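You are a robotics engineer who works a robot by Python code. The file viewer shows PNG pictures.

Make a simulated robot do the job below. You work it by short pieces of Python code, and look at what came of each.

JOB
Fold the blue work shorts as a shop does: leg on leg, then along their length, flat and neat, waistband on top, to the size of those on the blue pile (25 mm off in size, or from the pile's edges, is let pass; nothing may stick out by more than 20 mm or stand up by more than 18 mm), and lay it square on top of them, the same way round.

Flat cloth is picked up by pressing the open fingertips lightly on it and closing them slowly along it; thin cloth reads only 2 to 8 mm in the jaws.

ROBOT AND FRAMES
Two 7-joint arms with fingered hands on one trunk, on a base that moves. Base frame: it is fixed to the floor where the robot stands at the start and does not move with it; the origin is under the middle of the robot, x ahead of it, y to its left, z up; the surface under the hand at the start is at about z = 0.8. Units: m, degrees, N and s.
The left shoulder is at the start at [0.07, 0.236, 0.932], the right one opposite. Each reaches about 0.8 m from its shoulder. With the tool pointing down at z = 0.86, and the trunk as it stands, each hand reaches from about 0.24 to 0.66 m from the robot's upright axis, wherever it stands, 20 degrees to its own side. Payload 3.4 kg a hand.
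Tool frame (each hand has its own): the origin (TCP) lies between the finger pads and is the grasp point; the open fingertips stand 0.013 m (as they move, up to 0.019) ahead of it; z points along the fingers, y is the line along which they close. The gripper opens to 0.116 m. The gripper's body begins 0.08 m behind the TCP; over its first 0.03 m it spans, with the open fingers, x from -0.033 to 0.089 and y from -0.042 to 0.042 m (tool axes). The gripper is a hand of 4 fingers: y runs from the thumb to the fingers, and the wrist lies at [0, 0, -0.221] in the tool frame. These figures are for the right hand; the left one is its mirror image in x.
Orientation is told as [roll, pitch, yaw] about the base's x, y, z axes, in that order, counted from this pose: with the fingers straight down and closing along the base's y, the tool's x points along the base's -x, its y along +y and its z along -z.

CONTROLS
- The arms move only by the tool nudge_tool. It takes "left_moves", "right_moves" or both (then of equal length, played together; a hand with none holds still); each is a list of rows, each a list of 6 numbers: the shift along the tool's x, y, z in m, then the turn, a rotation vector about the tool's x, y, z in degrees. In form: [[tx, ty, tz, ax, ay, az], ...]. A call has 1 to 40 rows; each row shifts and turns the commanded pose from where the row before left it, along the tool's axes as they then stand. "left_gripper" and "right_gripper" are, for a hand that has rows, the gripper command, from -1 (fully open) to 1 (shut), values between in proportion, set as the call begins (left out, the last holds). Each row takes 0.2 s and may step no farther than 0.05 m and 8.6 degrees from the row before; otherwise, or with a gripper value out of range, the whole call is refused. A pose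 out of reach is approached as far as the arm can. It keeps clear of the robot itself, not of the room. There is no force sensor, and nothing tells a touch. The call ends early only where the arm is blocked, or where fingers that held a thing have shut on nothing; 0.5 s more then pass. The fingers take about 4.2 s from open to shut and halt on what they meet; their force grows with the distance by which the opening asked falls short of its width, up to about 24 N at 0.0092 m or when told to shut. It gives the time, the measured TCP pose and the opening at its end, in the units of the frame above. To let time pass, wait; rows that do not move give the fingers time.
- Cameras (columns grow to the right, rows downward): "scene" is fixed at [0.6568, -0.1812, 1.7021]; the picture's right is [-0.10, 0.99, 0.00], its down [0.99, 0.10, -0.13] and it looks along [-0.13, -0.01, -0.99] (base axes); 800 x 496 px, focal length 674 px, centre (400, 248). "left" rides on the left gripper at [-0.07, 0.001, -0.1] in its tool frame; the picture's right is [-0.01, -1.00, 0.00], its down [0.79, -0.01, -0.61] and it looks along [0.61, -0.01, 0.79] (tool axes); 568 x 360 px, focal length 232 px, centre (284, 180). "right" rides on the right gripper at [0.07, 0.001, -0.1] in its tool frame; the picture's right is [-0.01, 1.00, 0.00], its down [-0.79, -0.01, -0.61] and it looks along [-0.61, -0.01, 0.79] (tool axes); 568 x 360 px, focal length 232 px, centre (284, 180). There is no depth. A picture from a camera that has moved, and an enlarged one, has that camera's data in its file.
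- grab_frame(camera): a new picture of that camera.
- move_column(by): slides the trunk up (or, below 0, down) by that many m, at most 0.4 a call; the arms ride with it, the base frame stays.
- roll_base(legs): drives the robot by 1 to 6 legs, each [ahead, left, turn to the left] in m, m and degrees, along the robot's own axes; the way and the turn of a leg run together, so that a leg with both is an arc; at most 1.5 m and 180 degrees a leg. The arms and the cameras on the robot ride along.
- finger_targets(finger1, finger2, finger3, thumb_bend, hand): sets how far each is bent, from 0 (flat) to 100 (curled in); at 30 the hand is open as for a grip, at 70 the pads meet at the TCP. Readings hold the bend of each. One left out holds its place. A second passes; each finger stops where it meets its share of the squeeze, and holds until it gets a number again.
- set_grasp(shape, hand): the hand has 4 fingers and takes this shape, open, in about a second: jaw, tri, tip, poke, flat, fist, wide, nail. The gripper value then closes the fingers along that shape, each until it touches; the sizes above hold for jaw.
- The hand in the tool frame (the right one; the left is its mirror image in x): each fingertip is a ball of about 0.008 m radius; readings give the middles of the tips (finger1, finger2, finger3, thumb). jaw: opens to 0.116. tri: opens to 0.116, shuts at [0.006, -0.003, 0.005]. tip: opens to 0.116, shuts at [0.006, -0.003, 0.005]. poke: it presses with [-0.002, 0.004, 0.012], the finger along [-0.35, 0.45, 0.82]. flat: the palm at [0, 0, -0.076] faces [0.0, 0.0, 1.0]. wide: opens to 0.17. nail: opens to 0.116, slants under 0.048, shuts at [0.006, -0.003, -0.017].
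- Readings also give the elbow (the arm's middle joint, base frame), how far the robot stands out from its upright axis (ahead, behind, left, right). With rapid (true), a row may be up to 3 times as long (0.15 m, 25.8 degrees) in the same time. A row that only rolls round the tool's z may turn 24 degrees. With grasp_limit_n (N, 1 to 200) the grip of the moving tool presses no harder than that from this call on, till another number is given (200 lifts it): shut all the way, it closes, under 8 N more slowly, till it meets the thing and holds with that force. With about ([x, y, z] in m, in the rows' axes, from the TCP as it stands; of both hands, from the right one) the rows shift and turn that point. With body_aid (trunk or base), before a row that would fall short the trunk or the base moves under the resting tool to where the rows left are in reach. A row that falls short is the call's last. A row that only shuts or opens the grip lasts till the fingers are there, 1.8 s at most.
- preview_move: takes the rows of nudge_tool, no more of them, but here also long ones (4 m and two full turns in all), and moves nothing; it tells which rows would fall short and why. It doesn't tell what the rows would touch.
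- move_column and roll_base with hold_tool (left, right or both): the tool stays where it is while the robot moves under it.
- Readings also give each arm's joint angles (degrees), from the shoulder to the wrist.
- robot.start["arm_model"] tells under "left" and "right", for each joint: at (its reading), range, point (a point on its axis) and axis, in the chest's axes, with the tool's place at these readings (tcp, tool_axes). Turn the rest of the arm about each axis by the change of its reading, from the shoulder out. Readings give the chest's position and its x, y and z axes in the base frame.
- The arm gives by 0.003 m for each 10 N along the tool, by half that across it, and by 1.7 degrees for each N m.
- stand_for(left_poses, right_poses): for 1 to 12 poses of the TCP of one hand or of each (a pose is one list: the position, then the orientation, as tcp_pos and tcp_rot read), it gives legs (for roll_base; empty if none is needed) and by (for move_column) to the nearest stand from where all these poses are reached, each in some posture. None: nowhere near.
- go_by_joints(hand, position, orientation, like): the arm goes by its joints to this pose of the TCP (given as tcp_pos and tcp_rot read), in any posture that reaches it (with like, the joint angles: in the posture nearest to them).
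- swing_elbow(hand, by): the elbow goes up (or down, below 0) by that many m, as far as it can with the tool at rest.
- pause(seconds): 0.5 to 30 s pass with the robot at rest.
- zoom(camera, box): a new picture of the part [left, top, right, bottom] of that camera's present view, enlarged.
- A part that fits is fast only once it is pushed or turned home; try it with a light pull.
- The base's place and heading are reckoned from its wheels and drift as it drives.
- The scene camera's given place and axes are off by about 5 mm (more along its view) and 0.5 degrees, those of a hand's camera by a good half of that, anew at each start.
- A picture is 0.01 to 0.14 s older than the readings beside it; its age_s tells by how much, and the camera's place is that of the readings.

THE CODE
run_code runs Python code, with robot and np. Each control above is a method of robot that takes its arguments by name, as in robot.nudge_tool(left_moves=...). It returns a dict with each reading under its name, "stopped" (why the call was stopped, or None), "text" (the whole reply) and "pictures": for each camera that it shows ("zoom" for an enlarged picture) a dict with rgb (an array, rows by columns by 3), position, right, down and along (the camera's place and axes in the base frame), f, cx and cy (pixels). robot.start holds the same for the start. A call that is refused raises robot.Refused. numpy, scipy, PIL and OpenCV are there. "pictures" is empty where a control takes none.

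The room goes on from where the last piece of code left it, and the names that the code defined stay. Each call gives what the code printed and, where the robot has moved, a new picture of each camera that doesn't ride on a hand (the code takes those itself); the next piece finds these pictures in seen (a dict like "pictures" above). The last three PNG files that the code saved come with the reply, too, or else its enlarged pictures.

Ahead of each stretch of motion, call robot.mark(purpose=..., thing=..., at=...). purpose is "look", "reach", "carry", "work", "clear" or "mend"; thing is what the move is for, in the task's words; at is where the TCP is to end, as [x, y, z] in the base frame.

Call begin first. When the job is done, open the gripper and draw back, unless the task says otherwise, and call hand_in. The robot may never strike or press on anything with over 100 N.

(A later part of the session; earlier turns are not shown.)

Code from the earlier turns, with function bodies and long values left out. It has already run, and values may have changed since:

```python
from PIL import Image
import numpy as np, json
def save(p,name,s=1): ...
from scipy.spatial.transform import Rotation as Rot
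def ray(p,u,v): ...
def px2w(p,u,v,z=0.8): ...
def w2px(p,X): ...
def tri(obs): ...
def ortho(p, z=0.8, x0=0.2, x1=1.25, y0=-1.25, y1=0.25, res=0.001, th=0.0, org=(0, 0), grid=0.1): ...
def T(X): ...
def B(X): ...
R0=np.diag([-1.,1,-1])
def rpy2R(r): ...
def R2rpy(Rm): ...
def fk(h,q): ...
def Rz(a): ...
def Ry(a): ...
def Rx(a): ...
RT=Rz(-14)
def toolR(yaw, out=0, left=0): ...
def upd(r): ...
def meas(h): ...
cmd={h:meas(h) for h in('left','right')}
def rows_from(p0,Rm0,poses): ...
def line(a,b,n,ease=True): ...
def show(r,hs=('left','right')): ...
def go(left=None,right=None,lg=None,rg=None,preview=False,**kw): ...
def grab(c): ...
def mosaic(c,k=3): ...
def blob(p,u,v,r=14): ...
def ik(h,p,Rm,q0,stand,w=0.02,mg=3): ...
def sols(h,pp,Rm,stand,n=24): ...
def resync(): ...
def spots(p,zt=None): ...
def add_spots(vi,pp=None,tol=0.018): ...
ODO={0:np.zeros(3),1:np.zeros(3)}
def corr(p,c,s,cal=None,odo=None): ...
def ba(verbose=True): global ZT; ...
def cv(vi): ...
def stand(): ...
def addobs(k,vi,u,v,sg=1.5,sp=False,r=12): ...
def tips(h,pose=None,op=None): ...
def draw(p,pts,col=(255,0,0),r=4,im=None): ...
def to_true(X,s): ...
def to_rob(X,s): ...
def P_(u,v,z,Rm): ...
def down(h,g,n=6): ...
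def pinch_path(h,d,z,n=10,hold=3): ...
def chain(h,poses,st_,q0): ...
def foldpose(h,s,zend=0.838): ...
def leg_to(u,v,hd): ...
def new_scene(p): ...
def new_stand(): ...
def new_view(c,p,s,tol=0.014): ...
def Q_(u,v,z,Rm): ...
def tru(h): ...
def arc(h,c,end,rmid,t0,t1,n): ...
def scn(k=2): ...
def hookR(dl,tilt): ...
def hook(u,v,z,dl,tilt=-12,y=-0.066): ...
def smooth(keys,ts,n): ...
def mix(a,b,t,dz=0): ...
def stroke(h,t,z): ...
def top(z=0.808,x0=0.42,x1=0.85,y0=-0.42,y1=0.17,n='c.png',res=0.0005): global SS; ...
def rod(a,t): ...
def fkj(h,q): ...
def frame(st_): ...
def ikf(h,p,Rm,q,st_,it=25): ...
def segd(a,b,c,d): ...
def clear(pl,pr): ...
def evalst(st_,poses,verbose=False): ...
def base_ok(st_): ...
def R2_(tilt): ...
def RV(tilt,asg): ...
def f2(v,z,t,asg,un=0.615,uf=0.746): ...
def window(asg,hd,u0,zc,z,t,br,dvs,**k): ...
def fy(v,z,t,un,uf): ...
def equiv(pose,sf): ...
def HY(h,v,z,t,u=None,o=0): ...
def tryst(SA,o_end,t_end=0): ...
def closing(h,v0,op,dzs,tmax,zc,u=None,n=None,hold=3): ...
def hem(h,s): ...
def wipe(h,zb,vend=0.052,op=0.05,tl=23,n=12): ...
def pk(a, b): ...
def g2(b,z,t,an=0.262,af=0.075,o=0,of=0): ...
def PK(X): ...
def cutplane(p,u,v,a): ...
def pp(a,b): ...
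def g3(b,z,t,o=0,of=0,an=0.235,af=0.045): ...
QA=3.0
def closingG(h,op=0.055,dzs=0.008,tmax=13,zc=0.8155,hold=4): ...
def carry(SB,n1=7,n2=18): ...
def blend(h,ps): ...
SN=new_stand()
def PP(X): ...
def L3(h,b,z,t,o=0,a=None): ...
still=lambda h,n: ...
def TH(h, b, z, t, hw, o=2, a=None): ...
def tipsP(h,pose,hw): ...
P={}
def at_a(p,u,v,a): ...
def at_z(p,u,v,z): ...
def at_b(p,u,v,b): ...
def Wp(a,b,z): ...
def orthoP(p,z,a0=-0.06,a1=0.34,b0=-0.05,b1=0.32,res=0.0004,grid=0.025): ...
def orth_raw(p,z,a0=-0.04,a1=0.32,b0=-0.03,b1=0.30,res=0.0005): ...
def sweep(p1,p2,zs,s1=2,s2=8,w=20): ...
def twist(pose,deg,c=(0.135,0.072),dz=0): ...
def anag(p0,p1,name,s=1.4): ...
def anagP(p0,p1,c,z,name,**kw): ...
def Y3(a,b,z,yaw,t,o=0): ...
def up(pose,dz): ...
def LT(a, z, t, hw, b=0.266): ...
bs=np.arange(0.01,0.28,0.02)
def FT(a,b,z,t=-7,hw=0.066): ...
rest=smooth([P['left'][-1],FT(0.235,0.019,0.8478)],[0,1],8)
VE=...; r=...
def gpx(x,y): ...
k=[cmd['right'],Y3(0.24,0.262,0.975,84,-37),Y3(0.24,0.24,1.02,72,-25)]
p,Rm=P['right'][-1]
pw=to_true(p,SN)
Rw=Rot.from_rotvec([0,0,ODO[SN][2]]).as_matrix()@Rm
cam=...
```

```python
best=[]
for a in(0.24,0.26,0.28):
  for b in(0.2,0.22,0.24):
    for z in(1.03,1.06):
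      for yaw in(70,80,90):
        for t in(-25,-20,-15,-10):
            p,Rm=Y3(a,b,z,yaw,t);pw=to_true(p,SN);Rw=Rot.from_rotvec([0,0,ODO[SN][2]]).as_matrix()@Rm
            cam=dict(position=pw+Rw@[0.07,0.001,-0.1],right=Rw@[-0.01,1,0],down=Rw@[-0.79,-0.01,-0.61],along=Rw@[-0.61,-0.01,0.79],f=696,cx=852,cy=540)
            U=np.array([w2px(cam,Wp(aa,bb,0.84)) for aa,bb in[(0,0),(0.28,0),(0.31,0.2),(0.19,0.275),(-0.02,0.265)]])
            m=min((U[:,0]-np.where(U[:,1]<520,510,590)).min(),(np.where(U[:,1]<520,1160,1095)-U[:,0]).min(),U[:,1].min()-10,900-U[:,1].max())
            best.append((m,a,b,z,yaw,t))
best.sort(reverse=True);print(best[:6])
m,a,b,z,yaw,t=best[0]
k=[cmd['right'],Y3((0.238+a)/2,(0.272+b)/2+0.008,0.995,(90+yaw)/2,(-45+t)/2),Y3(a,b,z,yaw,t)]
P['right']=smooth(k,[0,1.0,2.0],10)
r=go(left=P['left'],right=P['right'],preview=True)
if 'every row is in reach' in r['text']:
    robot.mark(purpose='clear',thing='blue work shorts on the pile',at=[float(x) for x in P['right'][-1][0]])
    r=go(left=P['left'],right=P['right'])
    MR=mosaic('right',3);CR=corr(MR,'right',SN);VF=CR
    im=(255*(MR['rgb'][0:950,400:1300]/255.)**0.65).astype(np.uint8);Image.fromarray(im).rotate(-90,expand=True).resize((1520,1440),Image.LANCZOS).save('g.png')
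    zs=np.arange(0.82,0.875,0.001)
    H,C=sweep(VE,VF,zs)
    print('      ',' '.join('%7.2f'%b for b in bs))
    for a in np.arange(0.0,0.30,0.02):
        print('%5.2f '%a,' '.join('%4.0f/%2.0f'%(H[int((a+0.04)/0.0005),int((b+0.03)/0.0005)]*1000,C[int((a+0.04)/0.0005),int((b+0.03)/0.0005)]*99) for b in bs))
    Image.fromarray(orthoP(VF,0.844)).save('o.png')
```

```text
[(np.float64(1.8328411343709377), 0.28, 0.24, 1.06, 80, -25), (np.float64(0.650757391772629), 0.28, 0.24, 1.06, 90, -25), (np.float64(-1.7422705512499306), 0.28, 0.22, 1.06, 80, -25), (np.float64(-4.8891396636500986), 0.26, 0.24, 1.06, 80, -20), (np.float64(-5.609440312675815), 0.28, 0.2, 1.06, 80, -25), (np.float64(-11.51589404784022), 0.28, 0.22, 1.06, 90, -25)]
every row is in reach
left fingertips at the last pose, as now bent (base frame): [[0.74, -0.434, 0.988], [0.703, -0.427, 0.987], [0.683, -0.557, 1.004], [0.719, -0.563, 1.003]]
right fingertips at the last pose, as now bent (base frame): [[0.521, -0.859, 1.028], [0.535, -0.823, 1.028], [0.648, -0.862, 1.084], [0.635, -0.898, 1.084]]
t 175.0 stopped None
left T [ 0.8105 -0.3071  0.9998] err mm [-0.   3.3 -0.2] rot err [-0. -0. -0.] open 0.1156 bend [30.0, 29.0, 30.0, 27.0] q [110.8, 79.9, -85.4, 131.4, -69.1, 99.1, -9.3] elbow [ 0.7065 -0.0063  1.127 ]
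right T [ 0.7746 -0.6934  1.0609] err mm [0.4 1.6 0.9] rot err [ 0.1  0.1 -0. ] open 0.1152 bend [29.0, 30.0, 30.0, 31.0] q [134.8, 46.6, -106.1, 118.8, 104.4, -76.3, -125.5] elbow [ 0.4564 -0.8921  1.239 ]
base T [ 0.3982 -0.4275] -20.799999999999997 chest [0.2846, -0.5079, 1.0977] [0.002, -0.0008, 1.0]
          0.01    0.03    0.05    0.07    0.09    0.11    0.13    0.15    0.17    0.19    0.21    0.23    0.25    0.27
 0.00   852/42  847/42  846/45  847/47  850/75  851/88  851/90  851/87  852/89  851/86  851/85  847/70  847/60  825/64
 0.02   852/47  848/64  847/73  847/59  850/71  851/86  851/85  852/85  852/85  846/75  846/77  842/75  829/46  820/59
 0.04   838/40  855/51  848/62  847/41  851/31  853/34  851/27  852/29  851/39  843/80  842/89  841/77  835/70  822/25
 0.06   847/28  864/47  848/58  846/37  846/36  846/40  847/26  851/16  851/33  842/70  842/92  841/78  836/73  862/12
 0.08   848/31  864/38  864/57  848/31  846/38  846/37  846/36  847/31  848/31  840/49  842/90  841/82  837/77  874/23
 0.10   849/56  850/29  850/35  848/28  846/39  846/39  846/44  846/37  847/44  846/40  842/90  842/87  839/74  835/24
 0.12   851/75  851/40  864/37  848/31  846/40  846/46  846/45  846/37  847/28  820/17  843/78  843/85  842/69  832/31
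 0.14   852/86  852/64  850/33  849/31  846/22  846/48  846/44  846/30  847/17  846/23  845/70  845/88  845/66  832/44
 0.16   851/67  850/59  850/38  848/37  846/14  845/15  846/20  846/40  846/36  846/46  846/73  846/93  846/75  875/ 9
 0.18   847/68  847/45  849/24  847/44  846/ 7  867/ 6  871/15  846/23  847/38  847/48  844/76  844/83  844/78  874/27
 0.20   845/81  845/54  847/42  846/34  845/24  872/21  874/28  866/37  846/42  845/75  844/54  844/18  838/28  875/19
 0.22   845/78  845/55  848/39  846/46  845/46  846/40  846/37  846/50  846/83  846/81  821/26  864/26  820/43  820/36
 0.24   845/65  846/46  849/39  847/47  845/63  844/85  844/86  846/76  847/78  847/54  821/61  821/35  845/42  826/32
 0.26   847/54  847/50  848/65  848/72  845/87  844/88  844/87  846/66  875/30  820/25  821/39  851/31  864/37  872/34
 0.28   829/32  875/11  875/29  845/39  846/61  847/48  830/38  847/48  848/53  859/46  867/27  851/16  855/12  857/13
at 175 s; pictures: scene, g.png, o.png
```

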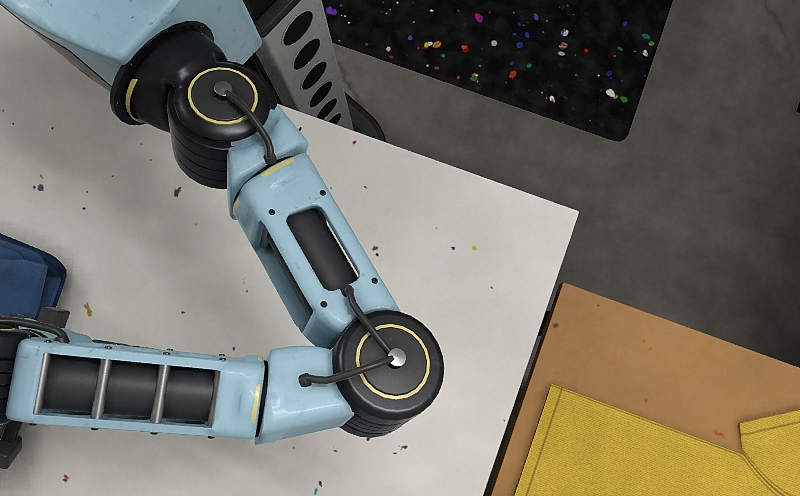

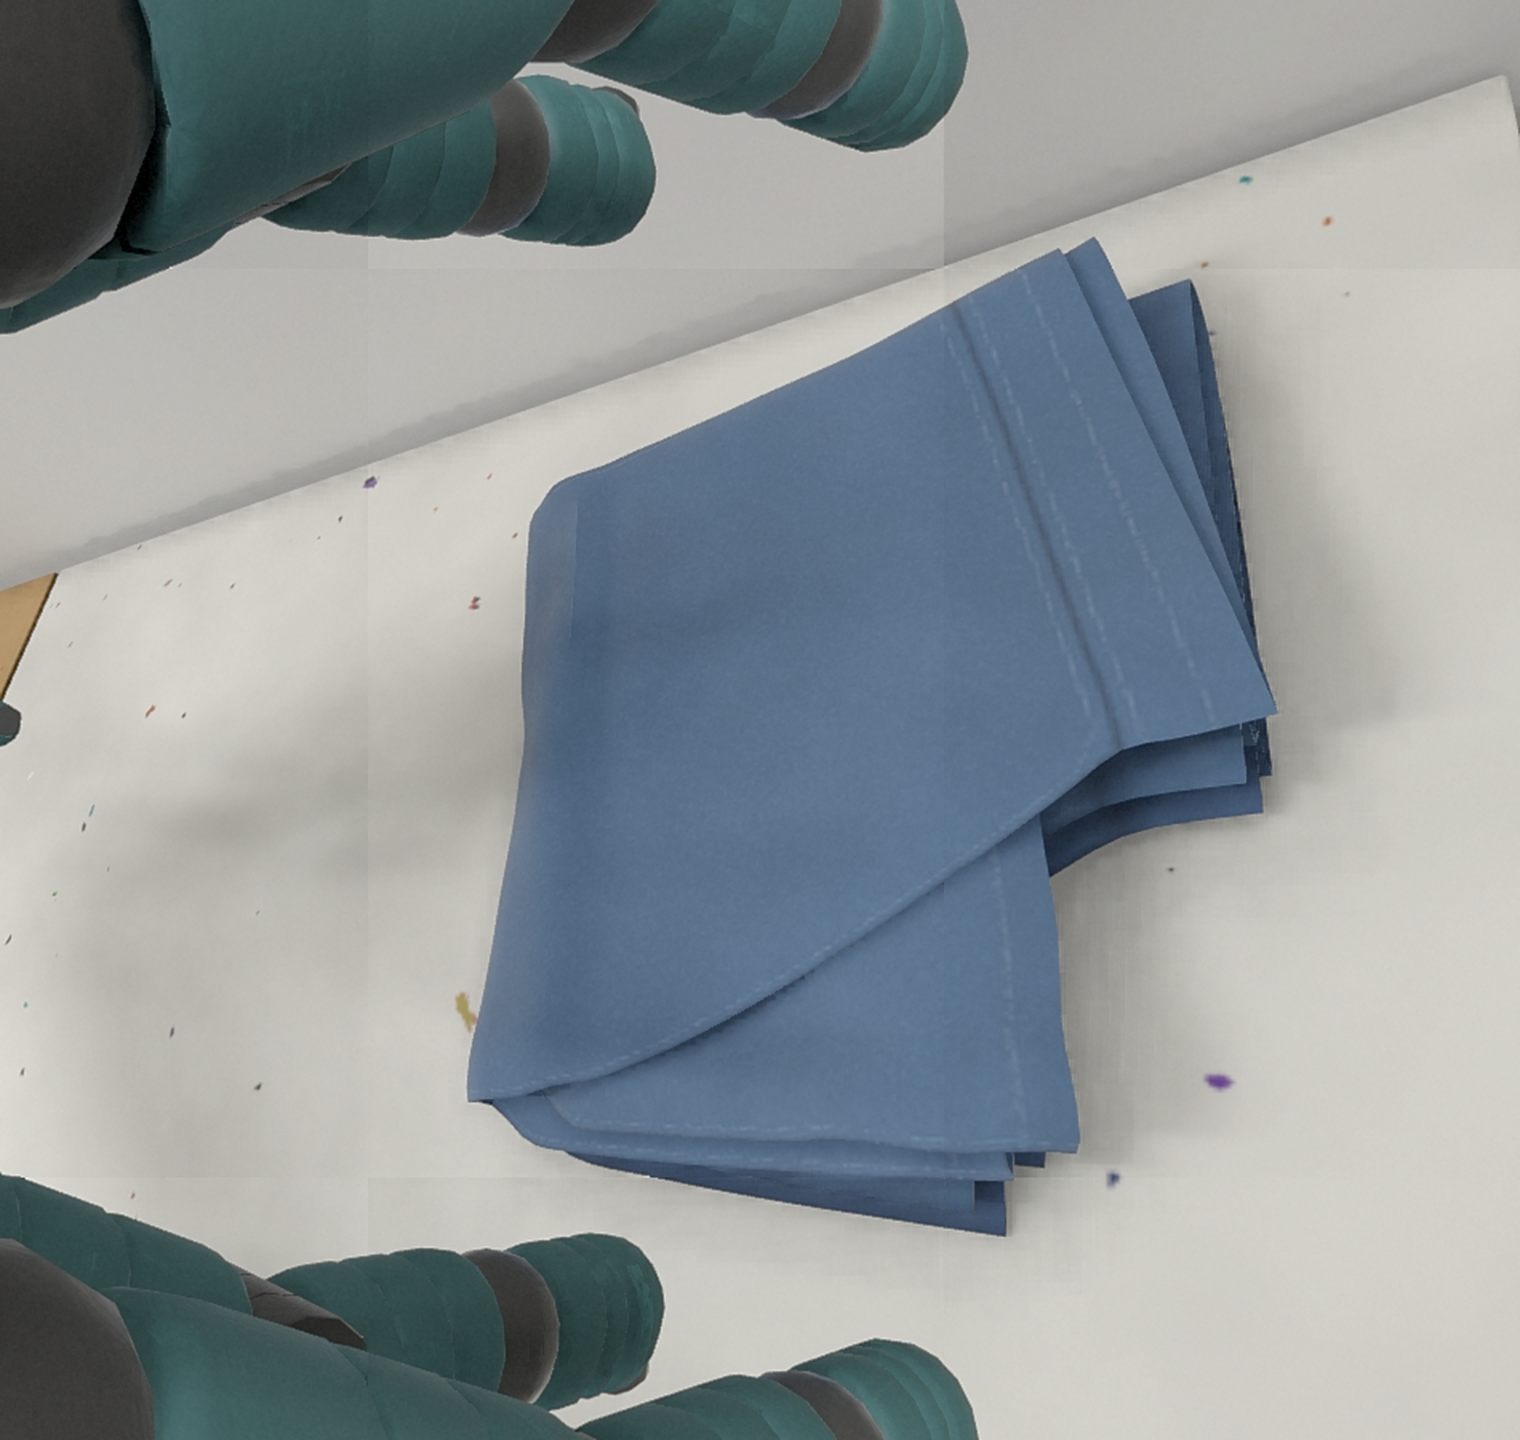

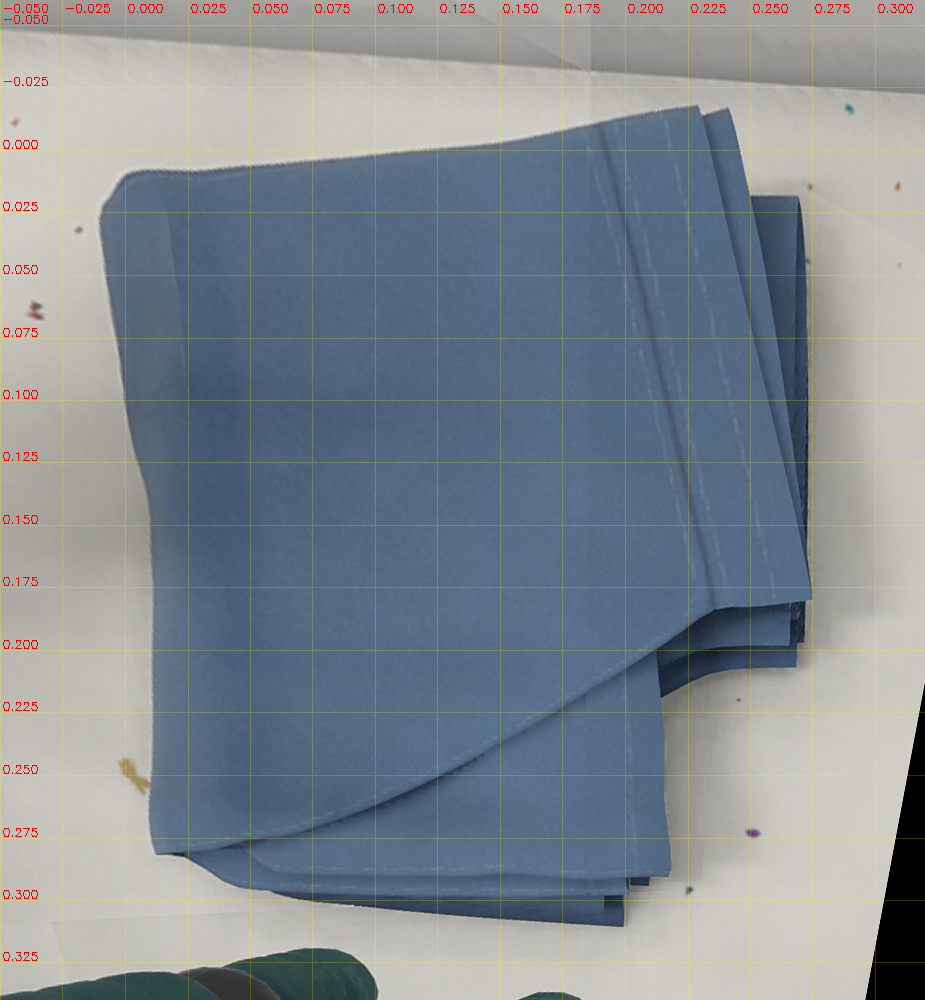

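```python
k=[cmd['left'],FT(0.11,-0.07,0.925,-9),FT(0.054,-0.032,0.858,-10),FT(0.051,-0.024,0.8428,-10),FT(0.049,-0.016,0.8425,-10),FT(0.0445,-0.005,0.8425,-10)]
P['left']=smooth(k,[0,0.9,1.8,2.3,2.8,3.8],19)
r=go(left=P['left'],preview=True)
if 'every row is in reach' in r['text']:
    robot.mark(purpose='work',thing='folded blue work shorts, square on the pile',at=[float(x) for x in P['left'][-1][0]])
    r=go(left=P['left'])
    MR=mosaic('right',3);CR=corr(MR,'right',SN);ML=mosaic('left',2);save(ML,'l.png',1.3)
    Image.fromarray(np.hstack([orthoP(VF,0.844),orthoP(CR,0.844)])).save('o.png')
    h='left';print(PP(to_true(meas(h)[0],SN)),[PP(to_true(t,SN)) for t in tips(h)])
```

```text
every row is in reach
left fingertips at the last pose, as now bent (base frame): [[0.873, -0.657, 0.844], [0.836, -0.65, 0.843], [0.815, -0.78, 0.867], [0.852, -0.786, 0.866]]
t 179.3 stopped None
left T [ 0.9928 -0.4912  0.8591] err mm [-0.   2.9  0.2] rot err [-0.1 -0.   0.2] open 0.1156 bend [30.0, 29.0, 30.0, 27.0] q [92.3, 33.4, -96.8, 74.8, -82.8, 75.8, -23.3] elbow [ 0.8201 -0.1975  1.103 ]
right T [ 0.7743 -0.6933  1.0604] err mm [0.1 1.7 0.4] rot err [ 0.1  0.1 -0. ] open 0.1152 bend [29.0, 30.0, 30.0, 31.0] q [135.0, 46.6, -106.0, 119.0, 104.5, -76.4, -125.3] elbow [ 0.4561 -0.8911  1.238 ]
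base T [ 0.3982 -0.4275] -20.799999999999997 chest [0.2851, -0.5088, 1.0965] [0.0024, -0.0017, 1.0]
[0.0443 0.0562 0.8591] [array([ 0.0255, -0.008 ,  0.8433]), array([ 0.0629, -0.0081,  0.8415]), array([0.0623, 0.1223, 0.8668]), array([0.0255, 0.1218, 0.8665])]
at 179 s; pictures: scene, l.png, o.png
```

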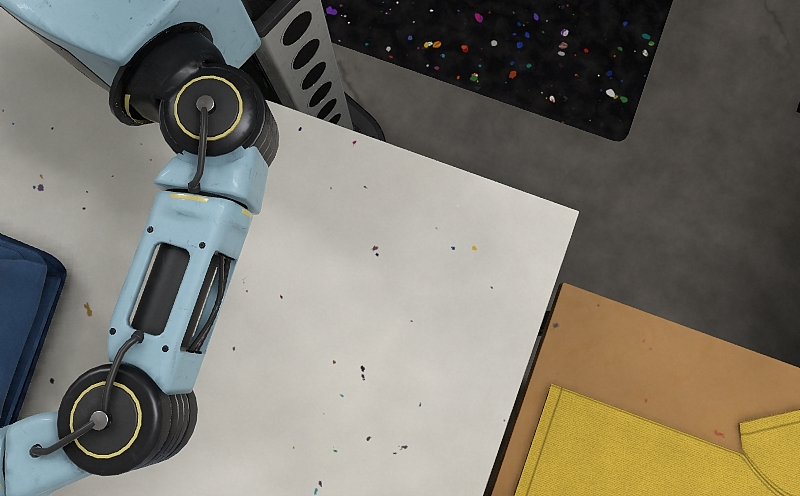

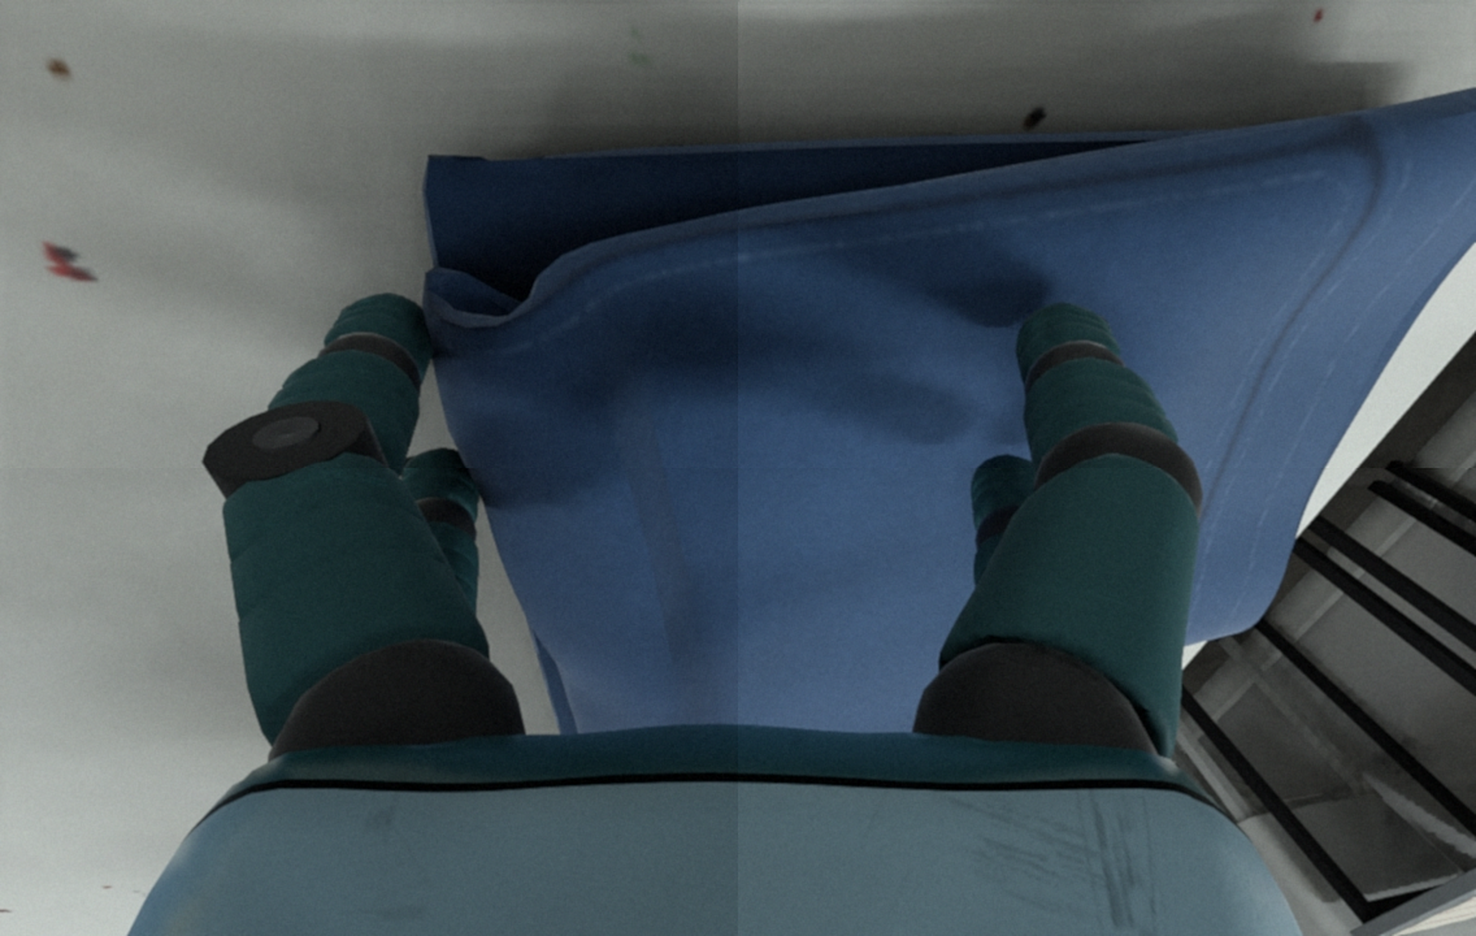

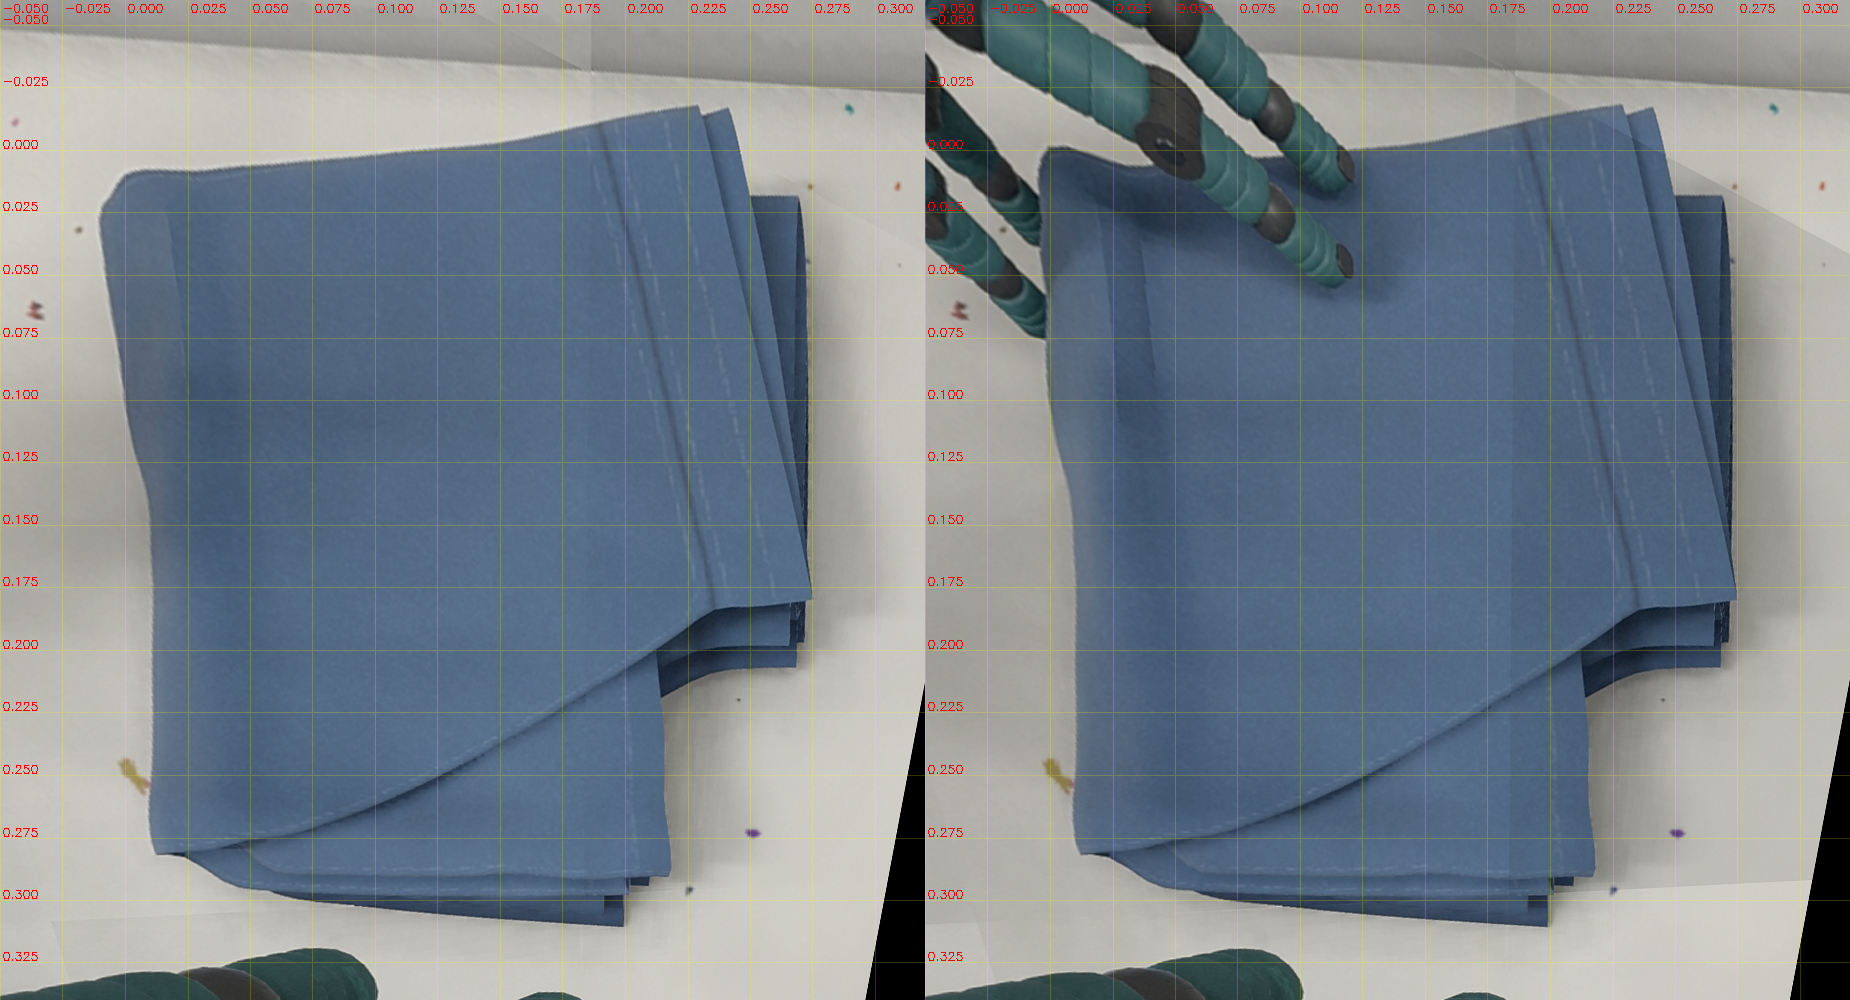

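```python
P['left']=smooth([cmd['left'],FT(0.0425,0.003,0.8415,-10)],[0,0.8],4)
r=go(left=P['left'])
MR=mosaic('right',3);CR2=corr(MR,'right',SN);ML=mosaic('left',2);save(ML,'l.png',1.3)
Image.fromarray(np.hstack([orthoP(CR,0.844),orthoP(CR2,0.844)])).save('o.png')
h='left';print(PP(to_true(meas(h)[0],SN)),[PP(to_true(t,SN)) for t in tips(h)])
```

```text
t 180.4 stopped None
left T [ 0.9955 -0.4989  0.8582] err mm [-0.1  3.   0.3] rot err [-0.   0.   0.2] open 0.116 bend [29.0, 30.0, 30.0, 27.0] q [92.0, 31.5, -96.7, 72.5, -82.7, 75.8, -23.7] elbow [ 0.8204 -0.2067  1.102 ]
right T [ 0.7743 -0.6933  1.0604] err mm [0.1 1.7 0.4] rot err [ 0.1  0.1 -0. ] open 0.1152 bend [29.0, 30.0, 30.0, 31.0] q [135.0, 46.6, -106.0, 118.9, 104.5, -76.4, -125.3] elbow [ 0.4561 -0.8911  1.238 ]
base T [ 0.3982 -0.4275] -20.799999999999997 chest [0.285, -0.5088, 1.0965] [0.0023, -0.0017, 1.0]
[0.0423 0.0641 0.8582] [array([ 0.0239, -0.0006,  0.8411]), array([ 0.0617, -0.0001,  0.842 ]), array([0.0604, 0.1303, 0.8658]), array([0.0236, 0.1297, 0.8655])]
at 181 s; pictures: scene, l.png, o.png
```

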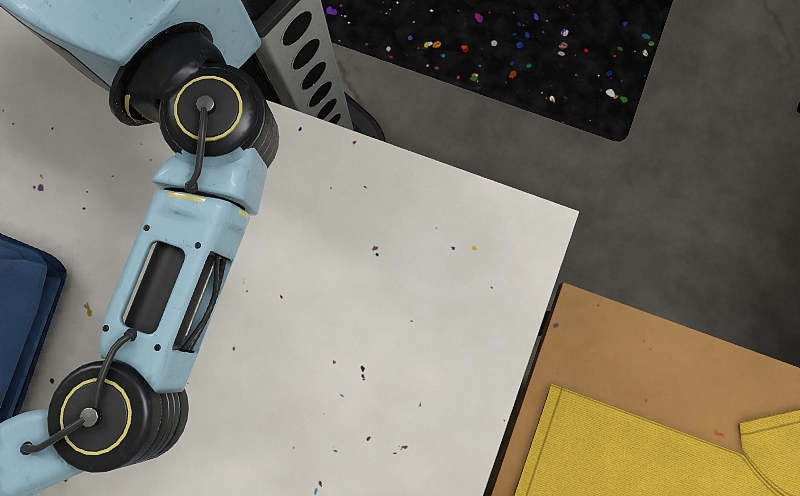

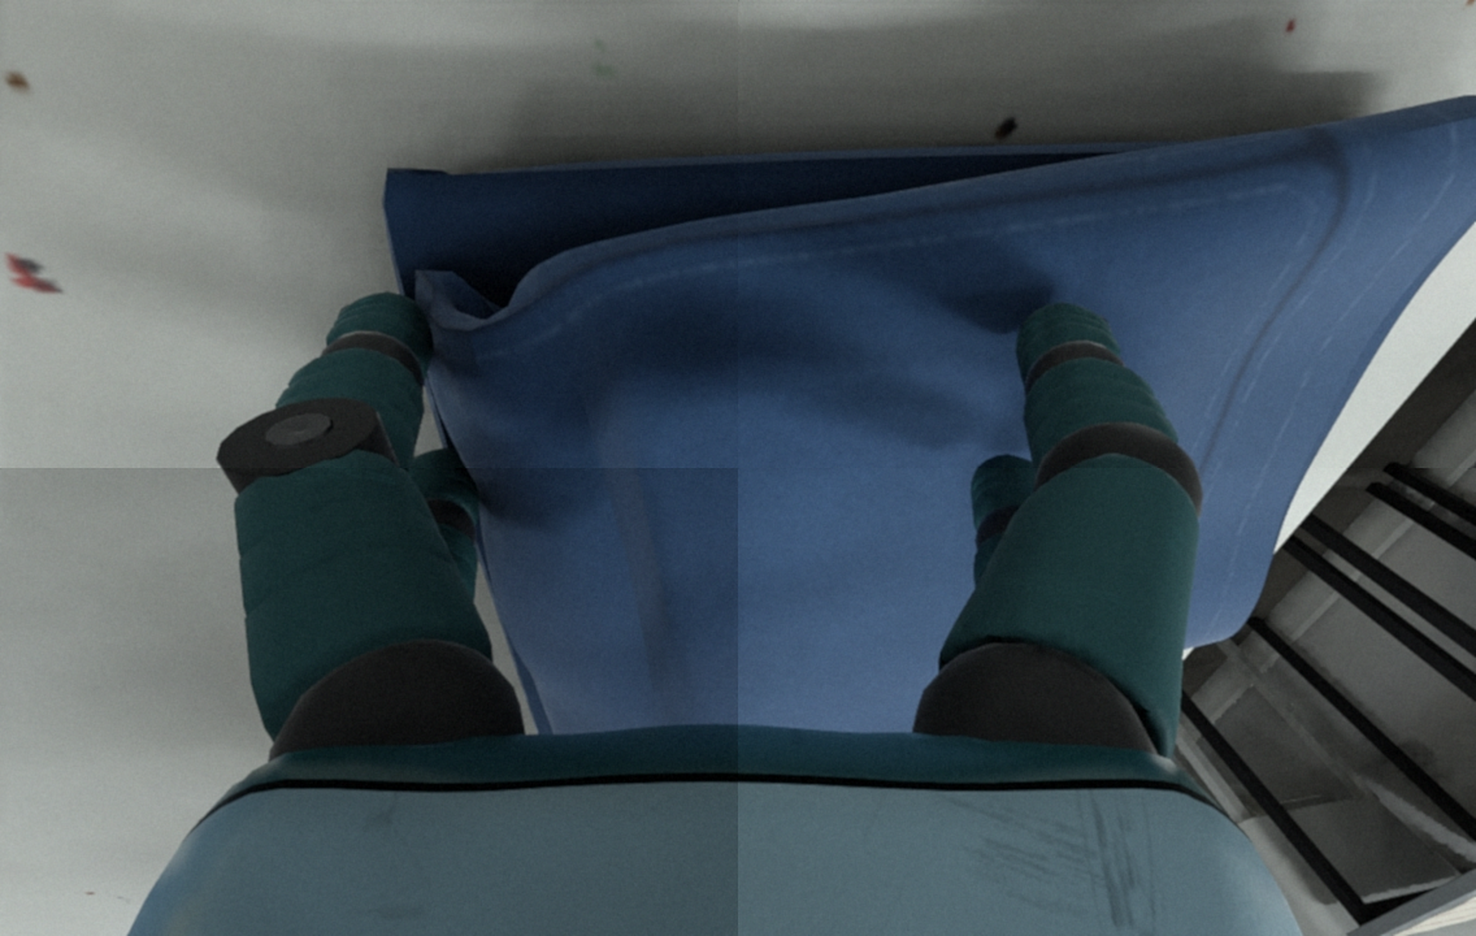

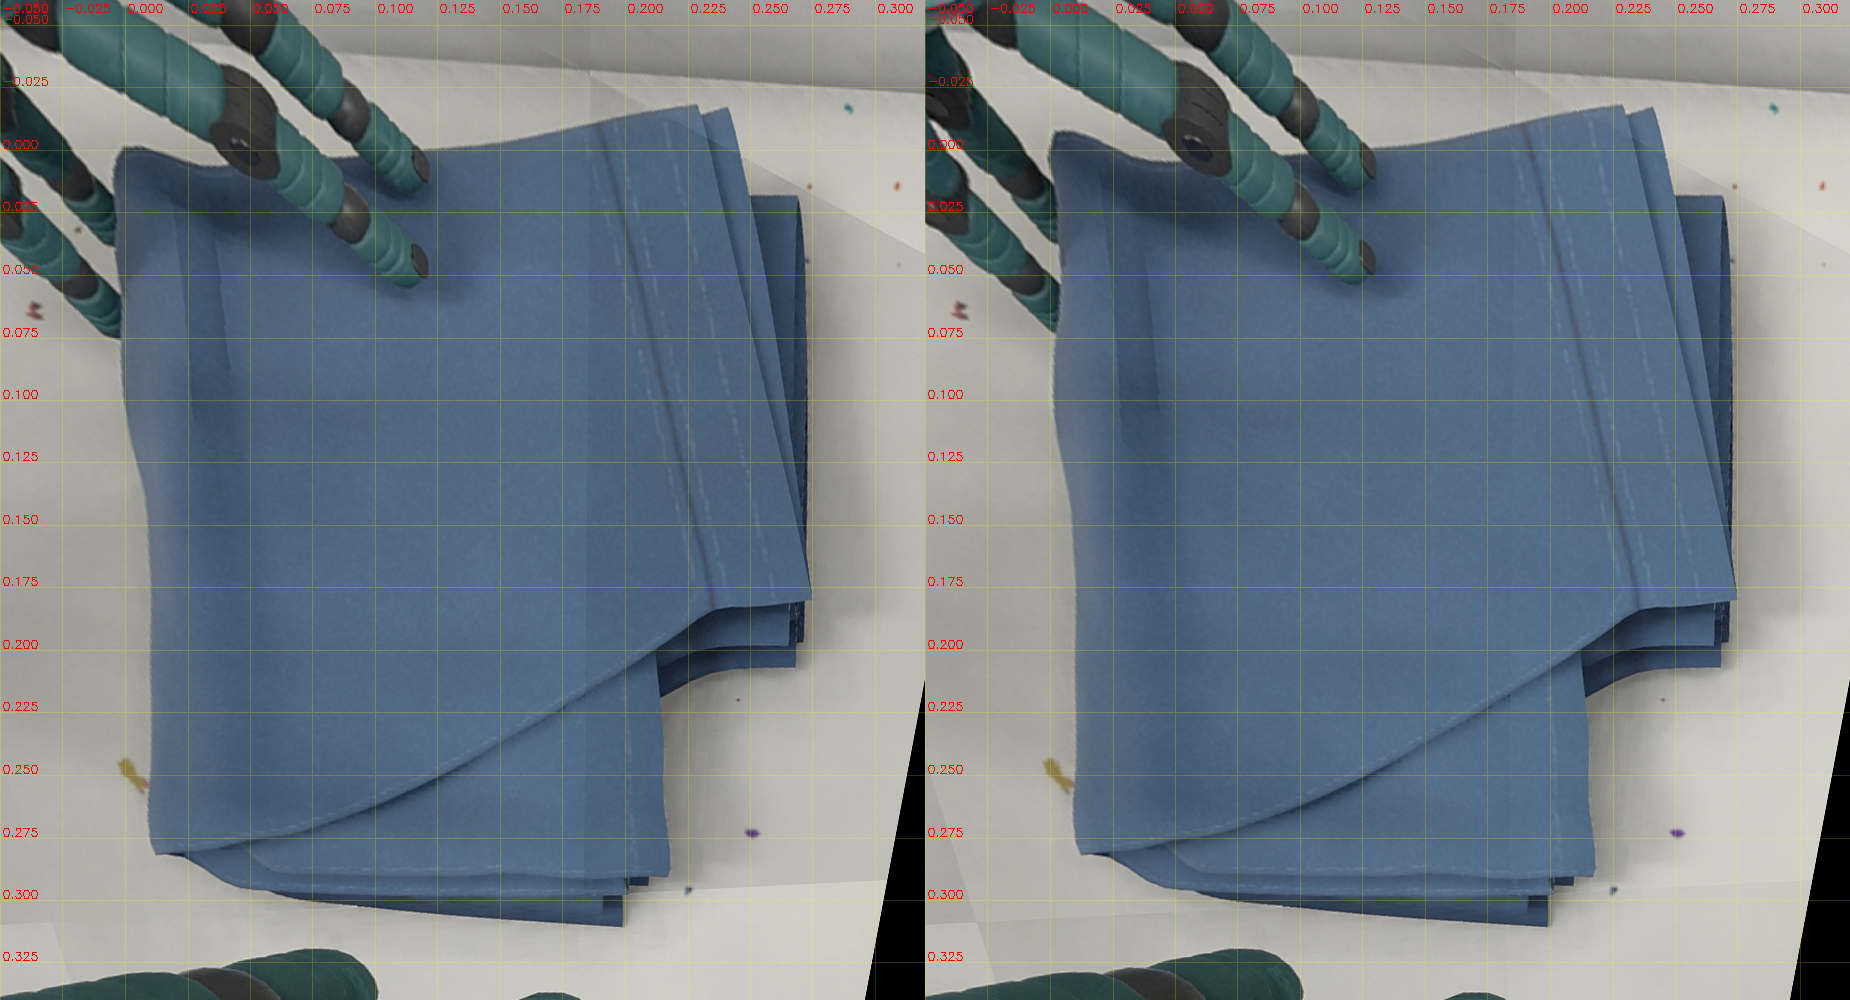

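```python
for x,y in[(60,570),(700,355),(1503,76)]:
    print('table far edge',at_z(VF,400+y/1.6,950-x/1.6,0.798))
def RP(yaw,t,roll):
    return RT@Rz(QA+yaw)@Rx(t)@R0@Rz(roll)
MP=np.stack([Wp(1,0,0)-Wp(0,0,0),Wp(0,1,0)-Wp(0,0,0),[0,0,1]])   # base->pile rotation
def hand_pts(hw):
    o=[]
    ky=0.035+(hw-0.008)*0.9 if hw<0.025 else 0.05+(hw-0.025)*0.15
    kz=-0.04-min(0.009,(hw-0.008)*0.3)
    for x in(-0.019,0.019):
        for s in(-1,1):
            tip=np.array([x,s*hw,0.005]);mj=np.array([x,s*(hw+0.009+min(0.004,(hw-0.008)*0.22)),-0.0095]) if hw<0.045 else np.array([x,s*hw,-0.014])
            kn=np.array([x,s*ky,kz]);ba_=np.array([x,s*0.03,-0.085])
            n=('in' if x>0 else 'out')+('Lo' if s>0 else 'Up')
            o+=[(n+'tip',tip,0.008),(n+'mj',mj,0.008),(n+'ml',(mj+kn)/2,0.0095),(n+'kn',kn,0.013),(n+'pl',(kn+ba_)/2,0.012)]
    for x in(-0.089,0.033):
        for y in((-0.02,0.02) if x<0 else(-0.042,0.042)):
            for z in(-0.08,-0.12):o.append(('body',np.array([x,y,z]),0))
    for y in(-0.042,0.042):
        for z in(-0.08,-0.12):o.append(('body',np.array([-0.033,y,z]),0))
    o+=[('wr',np.array([0,0,-0.17]),0.05),('wr',np.array([0,0,-0.221]),0.06)]
    return o
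def edge_a(b): return np.interp(b,[0,0.05,0.1,0.15,0.19,0.229],[0.012,0.006,0.0,-0.004,-0.010,-0.018])
def clear(c,Rb,hw):
    # c: pinch centre of the inner pair in pile coords
    Rp=MP@Rb;tcp=np.array(c)-Rp@[0.019,0,0.005];res={}
    for n,p,r in hand_pts(hw):
        X=tcp+Rp@p
        wall=X[0]-r-(-0.101+0.052*X[1])
        box=np.hypot(max(0,-0.008-X[0]),max(0,X[2]-0.830))-r
        cl=np.hypot(max(0,edge_a(X[1])+0.005-X[0]),max(0,X[2]-0.846))-r-0.005
        for k,v in(('wall',wall),('box',box),('tab',X[2]-r-0.80))+((('cloth',cl),) if n not in('inLotip','inLomj','inUptip') else()):
            if v<res.get(k,(9,))[0]:res[k]=(round(float(v),4),n)
    return res,tcp,Rp
for yaw in(0,6,12):
  for t in(-45,-52,-60):
    for roll in(30,45):
        res,tcp,Rp=clear((-0.003,0.216,0.851),RP(yaw,t,roll),0.0105)
        res2,_,_=clear((-0.007,0.216,0.849),RP(yaw,t,roll),0.022)
        print(yaw,t,roll,'y',Rp[:,1].round(2),res,'| open',res2['box'],res2['wall'],res2['cloth'])
```

```text
table far edge [-0.1407 -0.591   0.798 ]
table far edge [-0.0925  0.0406  0.798 ]
table far edge [-0.0718  0.3688  0.798 ]
0 -45 30 y [-0.5  -0.61 -0.61] {'wall': (-0.015, 'body'), 'box': (0.0066, 'inLotip'), 'tab': (0.0366, 'inLotip'), 'cloth': (0.0022, 'inLoml')} | open (0.0034, 'inLotip') (-0.019, 'body') (0.0112, 'inLoml')
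0 -45 45 y [-0.71 -0.5  -0.5 ] {'wall': (-0.0029, 'body'), 'box': (0.0079, 'inLotip'), 'tab': (0.0377, 'inLotip'), 'cloth': (0.0086, 'inLoml')} | open (0.0086, 'inLotip') (-0.0069, 'body') (0.0173, 'inUpmj')
0 -52 30 y [-0.5  -0.53 -0.68] {'wall': (-0.0145, 'body'), 'box': (0.0058, 'inLotip'), 'tab': (0.0358, 'inLotip'), 'cloth': (0.0003, 'inLoml')} | open (0.0028, 'inLotip') (-0.0185, 'body') (0.0111, 'inLoml')
0 -52 45 y [-0.71 -0.44 -0.56] {'wall': (-0.0023, 'body'), 'box': (0.0073, 'inLotip'), 'tab': (0.0371, 'inLotip'), 'cloth': (0.0067, 'inLoml')} | open (0.008, 'inLotip') (-0.0063, 'body') (0.0179, 'inUpmj')
0 -60 30 y [-0.5  -0.43 -0.75] {'wall': (-0.0139, 'body'), 'box': (0.0051, 'inLotip'), 'tab': (0.0329, 'inLokn'), 'cloth': (-0.0003, 'inLoml')} | open (0.0023, 'inLotip') (-0.0179, 'body') (0.0108, 'inLoml')
0 -60 45 y [-0.71 -0.35 -0.61] {'wall': (-0.0015, 'body'), 'box': (0.0068, 'inLotip'), 'tab': (0.0366, 'inLotip'), 'cloth': (0.0055, 'inLoml')} | open (0.0076, 'inLotip') (-0.0055, 'body') (0.0181, 'inUpmj')
6 -45 30 y [-0.43 -0.66 -0.61] {'wall': (-0.0103, 'body'), 'box': (0.0066, 'inLotip'), 'tab': (0.0366, 'inLotip'), 'cloth': (-0.001, 'inLoml')} | open (0.0022, 'inLotip') (-0.0143, 'body') (0.0064, 'inLoml')
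6 -45 45 y [-0.65 -0.57 -0.5 ] {'wall': (-0.0002, 'body'), 'box': (0.0079, 'inLotip'), 'tab': (0.0377, 'inLotip'), 'cloth': (0.0056, 'inLoml')} | open (0.0075, 'inLotip') (-0.0042, 'body') (0.0151, 'inLoml')
6 -52 30 y [-0.44 -0.58 -0.68] {'wall': (-0.0087, 'body'), 'box': (0.0058, 'inLotip'), 'tab': (0.0358, 'inLotip'), 'cloth': (-0.0034, 'inLoml')} | open (0.0016, 'inLotip') (-0.0127, 'body') (0.0063, 'inLoml')
6 -52 45 y [-0.66 -0.51 -0.56] {'wall': (0.0017, 'body'), 'box': (0.0073, 'inLotip'), 'tab': (0.0371, 'inLotip'), 'cloth': (0.0034, 'inLoml')} | open (0.0071, 'inLotip') (-0.0023, 'body') (0.0147, 'inLoml')
6 -60 30 y [-0.45 -0.48 -0.75] {'wall': (-0.007, 'body'), 'box': (0.0047, 'inLokn'), 'tab': (0.0329, 'inLokn'), 'cloth': (-0.0042, 'inLoml')} | open (0.0013, 'inLotip') (-0.011, 'body') (0.005, 'inLopl')
6 -60 45 y [-0.67 -0.43 -0.61] {'wall': (0.0039, 'body'), 'box': (0.0067, 'inLotip'), 'tab': (0.0366, 'inLotip'), 'cloth': (0.0019, 'inLoml')} | open (0.0067, 'inLotip') (-0.0001, 'body') (0.0146, 'inLoml')
12 -45 30 y [-0.36 -0.7  -0.61] {'wall': (-0.0045, 'body'), 'box': (0.0066, 'inLotip'), 'tab': (0.0366, 'inLotip'), 'cloth': (-0.0038, 'inLoml')} | open (0.0009, 'inLotip') (-0.0085, 'body') (0.0013, 'inLoml')
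12 -45 45 y [-0.59 -0.64 -0.5 ] {'wall': (0.0034, 'body'), 'box': (0.0078, 'inLotip'), 'tab': (0.0377, 'inLotip'), 'cloth': (0.0027, 'inLoml')} | open (0.0064, 'inLotip') (-0.0006, 'body') (0.0106, 'inLoml')
12 -52 30 y [-0.38 -0.63 -0.68] {'wall': (-0.0019, 'body'), 'box': (0.0058, 'inLotip'), 'tab': (0.0358, 'inLotip'), 'cloth': (-0.0071, 'inLoml')} | open (0.0003, 'inLotip') (-0.0059, 'body') (0.0001, 'inLokn')
12 -52 45 y [-0.6  -0.57 -0.56] {'wall': (0.0066, 'body'), 'box': (0.0072, 'inLotip'), 'tab': (0.0371, 'inLotip'), 'cloth': (-0.0, 'inLoml')} | open (0.006, 'inLotip') (0.0026, 'body') (0.0101, 'inLoml')
12 -60 30 y [-0.4  -0.53 -0.75] {'wall': (0.0009, 'body'), 'box': (0.003, 'inLokn'), 'tab': (0.0329, 'inLokn'), 'cloth': (-0.0085, 'inLokn')} | open (-0.0009, 'inLokn') (-0.0031, 'body') (-0.0022, 'inLopl')
12 -60 45 y [-0.62 -0.49 -0.61] {'wall': (0.0102, 'body'), 'box': (0.0066, 'inLotip'), 'tab': (0.0366, 'inLotip'), 'cloth': (-0.0019, 'inLoml')} | open (0.0058, 'inLotip') (0.0062, 'body') (0.0078, 'inLopl')
at 181 s; pictures: none, as the robot has not moved
```

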